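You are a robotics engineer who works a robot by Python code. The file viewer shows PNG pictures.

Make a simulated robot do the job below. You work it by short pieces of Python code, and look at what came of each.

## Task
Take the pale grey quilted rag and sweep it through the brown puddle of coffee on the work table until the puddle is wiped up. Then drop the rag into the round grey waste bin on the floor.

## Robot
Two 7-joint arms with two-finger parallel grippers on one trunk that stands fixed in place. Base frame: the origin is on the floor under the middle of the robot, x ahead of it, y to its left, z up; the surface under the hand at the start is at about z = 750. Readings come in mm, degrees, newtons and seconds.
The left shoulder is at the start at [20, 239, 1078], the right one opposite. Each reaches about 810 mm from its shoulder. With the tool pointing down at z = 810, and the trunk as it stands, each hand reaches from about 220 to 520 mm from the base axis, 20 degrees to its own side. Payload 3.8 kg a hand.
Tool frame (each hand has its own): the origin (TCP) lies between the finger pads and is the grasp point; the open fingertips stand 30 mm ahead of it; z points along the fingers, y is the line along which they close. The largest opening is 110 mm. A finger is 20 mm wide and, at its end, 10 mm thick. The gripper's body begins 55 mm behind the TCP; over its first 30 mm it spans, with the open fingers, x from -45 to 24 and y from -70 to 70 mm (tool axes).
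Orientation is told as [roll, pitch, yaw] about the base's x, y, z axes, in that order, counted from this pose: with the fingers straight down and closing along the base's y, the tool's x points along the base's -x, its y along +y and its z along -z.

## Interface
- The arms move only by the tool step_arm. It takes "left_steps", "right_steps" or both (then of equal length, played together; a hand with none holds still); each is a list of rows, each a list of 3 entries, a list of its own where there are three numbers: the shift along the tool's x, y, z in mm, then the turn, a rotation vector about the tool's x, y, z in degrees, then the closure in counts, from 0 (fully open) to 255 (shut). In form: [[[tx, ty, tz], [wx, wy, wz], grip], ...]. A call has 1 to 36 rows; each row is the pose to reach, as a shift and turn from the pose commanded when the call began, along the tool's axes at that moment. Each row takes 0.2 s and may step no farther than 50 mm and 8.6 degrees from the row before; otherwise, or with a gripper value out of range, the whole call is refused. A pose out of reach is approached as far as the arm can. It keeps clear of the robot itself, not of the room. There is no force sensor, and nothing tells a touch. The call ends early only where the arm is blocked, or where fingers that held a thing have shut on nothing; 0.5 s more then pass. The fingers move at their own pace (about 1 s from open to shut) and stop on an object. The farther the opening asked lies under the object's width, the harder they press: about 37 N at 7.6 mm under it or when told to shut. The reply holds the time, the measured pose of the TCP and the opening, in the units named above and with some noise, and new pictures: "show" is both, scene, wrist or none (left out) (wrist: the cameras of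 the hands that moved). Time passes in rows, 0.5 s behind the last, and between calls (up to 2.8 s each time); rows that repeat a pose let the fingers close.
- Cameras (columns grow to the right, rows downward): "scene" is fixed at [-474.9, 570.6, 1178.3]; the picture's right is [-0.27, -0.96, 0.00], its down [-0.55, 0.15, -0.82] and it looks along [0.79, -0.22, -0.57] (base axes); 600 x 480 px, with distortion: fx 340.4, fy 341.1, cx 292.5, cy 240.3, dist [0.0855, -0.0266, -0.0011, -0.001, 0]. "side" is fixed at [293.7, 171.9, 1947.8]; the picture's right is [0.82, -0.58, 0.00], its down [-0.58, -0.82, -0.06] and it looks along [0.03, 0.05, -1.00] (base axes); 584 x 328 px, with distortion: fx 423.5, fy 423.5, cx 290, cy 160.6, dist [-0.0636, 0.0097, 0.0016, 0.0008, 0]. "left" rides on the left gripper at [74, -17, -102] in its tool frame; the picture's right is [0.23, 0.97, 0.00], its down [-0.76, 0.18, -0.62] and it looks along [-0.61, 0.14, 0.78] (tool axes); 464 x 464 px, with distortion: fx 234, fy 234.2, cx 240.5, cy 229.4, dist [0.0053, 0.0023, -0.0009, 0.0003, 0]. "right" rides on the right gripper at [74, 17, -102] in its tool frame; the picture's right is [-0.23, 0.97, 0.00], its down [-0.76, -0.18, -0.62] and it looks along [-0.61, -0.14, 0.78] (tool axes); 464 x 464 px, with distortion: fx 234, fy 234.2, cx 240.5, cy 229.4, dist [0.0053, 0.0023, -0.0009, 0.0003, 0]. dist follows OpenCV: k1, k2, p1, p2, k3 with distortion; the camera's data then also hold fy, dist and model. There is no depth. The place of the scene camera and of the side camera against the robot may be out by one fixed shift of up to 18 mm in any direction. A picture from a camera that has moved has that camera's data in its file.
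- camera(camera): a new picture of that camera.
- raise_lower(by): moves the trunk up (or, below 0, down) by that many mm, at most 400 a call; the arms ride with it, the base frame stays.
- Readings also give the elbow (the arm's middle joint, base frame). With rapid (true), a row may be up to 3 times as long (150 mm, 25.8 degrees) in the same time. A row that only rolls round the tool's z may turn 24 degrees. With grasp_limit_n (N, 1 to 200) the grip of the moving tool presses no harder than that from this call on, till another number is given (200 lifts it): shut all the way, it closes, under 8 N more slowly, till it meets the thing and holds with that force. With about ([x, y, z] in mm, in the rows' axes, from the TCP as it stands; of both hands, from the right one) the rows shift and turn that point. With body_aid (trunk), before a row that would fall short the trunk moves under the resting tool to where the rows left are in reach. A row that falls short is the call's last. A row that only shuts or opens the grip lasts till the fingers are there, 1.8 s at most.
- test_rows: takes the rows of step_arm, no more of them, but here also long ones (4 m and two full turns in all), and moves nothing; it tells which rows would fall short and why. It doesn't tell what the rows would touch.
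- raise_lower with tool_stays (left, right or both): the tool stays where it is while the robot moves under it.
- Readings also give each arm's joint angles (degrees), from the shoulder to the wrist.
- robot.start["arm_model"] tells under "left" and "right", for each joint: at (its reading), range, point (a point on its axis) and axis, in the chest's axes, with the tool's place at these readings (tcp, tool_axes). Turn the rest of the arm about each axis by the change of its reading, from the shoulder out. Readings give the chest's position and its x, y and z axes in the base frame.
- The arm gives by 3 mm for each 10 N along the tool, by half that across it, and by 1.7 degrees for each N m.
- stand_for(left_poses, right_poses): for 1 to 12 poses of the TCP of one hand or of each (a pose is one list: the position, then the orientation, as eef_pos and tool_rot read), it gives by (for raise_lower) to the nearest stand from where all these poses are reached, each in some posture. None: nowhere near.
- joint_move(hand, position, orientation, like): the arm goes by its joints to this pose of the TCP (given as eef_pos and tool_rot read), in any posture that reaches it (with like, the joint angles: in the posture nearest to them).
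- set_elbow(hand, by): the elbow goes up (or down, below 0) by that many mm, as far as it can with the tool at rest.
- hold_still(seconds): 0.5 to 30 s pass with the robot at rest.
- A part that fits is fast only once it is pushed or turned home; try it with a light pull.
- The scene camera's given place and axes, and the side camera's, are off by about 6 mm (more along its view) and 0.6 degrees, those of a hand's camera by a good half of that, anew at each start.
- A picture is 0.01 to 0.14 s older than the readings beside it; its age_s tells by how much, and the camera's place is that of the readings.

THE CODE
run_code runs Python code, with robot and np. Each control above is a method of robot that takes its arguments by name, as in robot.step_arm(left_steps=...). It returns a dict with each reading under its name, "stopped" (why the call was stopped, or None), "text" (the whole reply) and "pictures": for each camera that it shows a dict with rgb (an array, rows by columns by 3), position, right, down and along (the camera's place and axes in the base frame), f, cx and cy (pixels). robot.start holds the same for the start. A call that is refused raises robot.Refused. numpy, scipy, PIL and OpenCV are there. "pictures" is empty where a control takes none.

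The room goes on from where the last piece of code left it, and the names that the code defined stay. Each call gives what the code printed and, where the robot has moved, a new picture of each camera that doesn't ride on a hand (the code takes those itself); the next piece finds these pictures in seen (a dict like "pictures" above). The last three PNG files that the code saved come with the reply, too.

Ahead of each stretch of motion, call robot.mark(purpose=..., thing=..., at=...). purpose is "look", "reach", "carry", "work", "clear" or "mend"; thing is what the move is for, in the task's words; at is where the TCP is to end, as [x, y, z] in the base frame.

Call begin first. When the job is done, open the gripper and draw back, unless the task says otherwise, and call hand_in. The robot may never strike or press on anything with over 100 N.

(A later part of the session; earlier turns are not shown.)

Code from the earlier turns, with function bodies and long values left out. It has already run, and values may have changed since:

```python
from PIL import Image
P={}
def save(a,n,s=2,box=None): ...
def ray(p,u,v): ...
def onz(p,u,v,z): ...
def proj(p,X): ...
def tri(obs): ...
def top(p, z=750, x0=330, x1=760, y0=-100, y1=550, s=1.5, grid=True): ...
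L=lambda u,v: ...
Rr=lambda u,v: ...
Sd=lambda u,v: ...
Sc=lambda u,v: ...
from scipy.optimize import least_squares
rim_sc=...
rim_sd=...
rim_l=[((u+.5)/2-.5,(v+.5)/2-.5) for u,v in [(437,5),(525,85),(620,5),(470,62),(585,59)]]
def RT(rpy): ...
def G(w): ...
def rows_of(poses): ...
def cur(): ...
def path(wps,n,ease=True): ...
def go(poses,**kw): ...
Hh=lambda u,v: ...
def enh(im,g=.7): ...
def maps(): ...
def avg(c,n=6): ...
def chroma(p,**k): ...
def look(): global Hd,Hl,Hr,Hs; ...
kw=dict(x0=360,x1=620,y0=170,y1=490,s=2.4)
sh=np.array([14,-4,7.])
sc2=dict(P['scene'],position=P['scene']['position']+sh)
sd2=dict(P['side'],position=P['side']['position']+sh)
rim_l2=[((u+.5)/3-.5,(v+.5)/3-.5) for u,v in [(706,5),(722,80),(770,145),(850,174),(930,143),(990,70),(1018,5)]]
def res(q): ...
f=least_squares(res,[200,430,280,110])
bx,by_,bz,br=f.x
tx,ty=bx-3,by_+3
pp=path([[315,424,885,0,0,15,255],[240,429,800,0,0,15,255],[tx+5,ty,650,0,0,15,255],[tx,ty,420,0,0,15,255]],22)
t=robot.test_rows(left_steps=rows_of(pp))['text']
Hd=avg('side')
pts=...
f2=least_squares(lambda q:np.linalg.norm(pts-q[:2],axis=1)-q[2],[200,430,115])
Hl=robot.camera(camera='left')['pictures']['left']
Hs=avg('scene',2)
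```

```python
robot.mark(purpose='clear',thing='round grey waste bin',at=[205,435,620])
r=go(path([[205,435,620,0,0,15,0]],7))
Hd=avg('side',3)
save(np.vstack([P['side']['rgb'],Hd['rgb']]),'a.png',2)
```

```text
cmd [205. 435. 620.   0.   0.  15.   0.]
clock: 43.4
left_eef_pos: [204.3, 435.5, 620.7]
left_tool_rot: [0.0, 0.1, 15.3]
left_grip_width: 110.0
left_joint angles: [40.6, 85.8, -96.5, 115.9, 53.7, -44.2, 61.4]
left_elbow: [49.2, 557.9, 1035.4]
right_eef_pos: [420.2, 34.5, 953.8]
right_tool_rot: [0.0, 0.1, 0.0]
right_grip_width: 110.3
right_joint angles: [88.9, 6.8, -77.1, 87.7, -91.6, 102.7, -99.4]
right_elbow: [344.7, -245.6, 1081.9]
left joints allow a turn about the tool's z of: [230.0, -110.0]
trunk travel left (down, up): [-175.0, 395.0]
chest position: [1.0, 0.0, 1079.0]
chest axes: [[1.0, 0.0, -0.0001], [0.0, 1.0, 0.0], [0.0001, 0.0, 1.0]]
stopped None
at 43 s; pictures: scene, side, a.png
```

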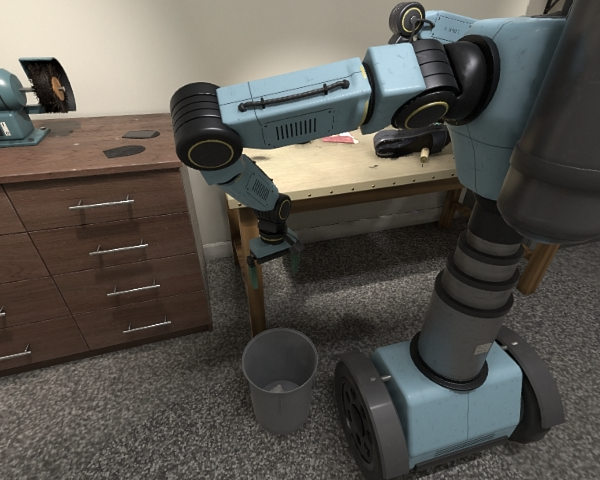

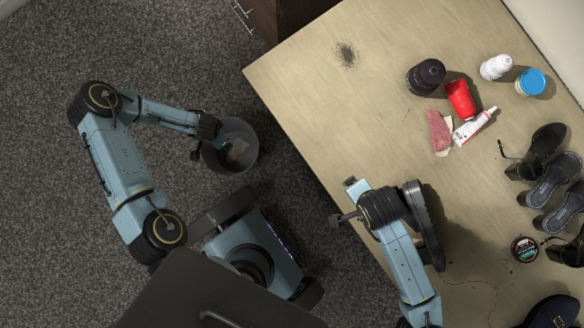

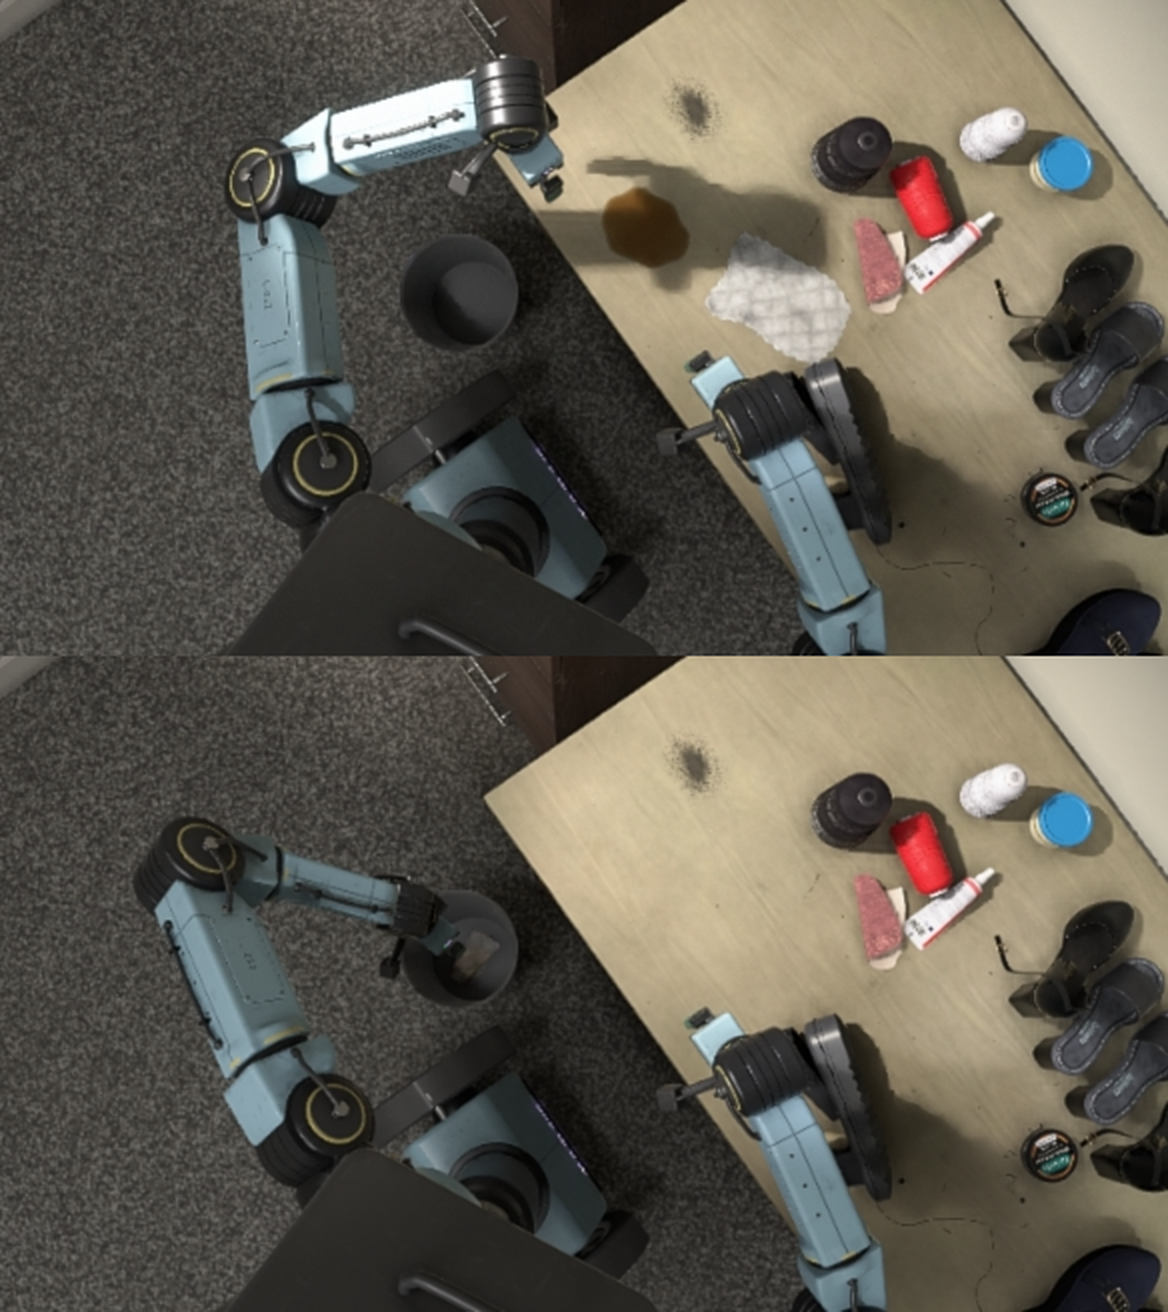

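Request:
hand_in()

```text
Handed in.
```

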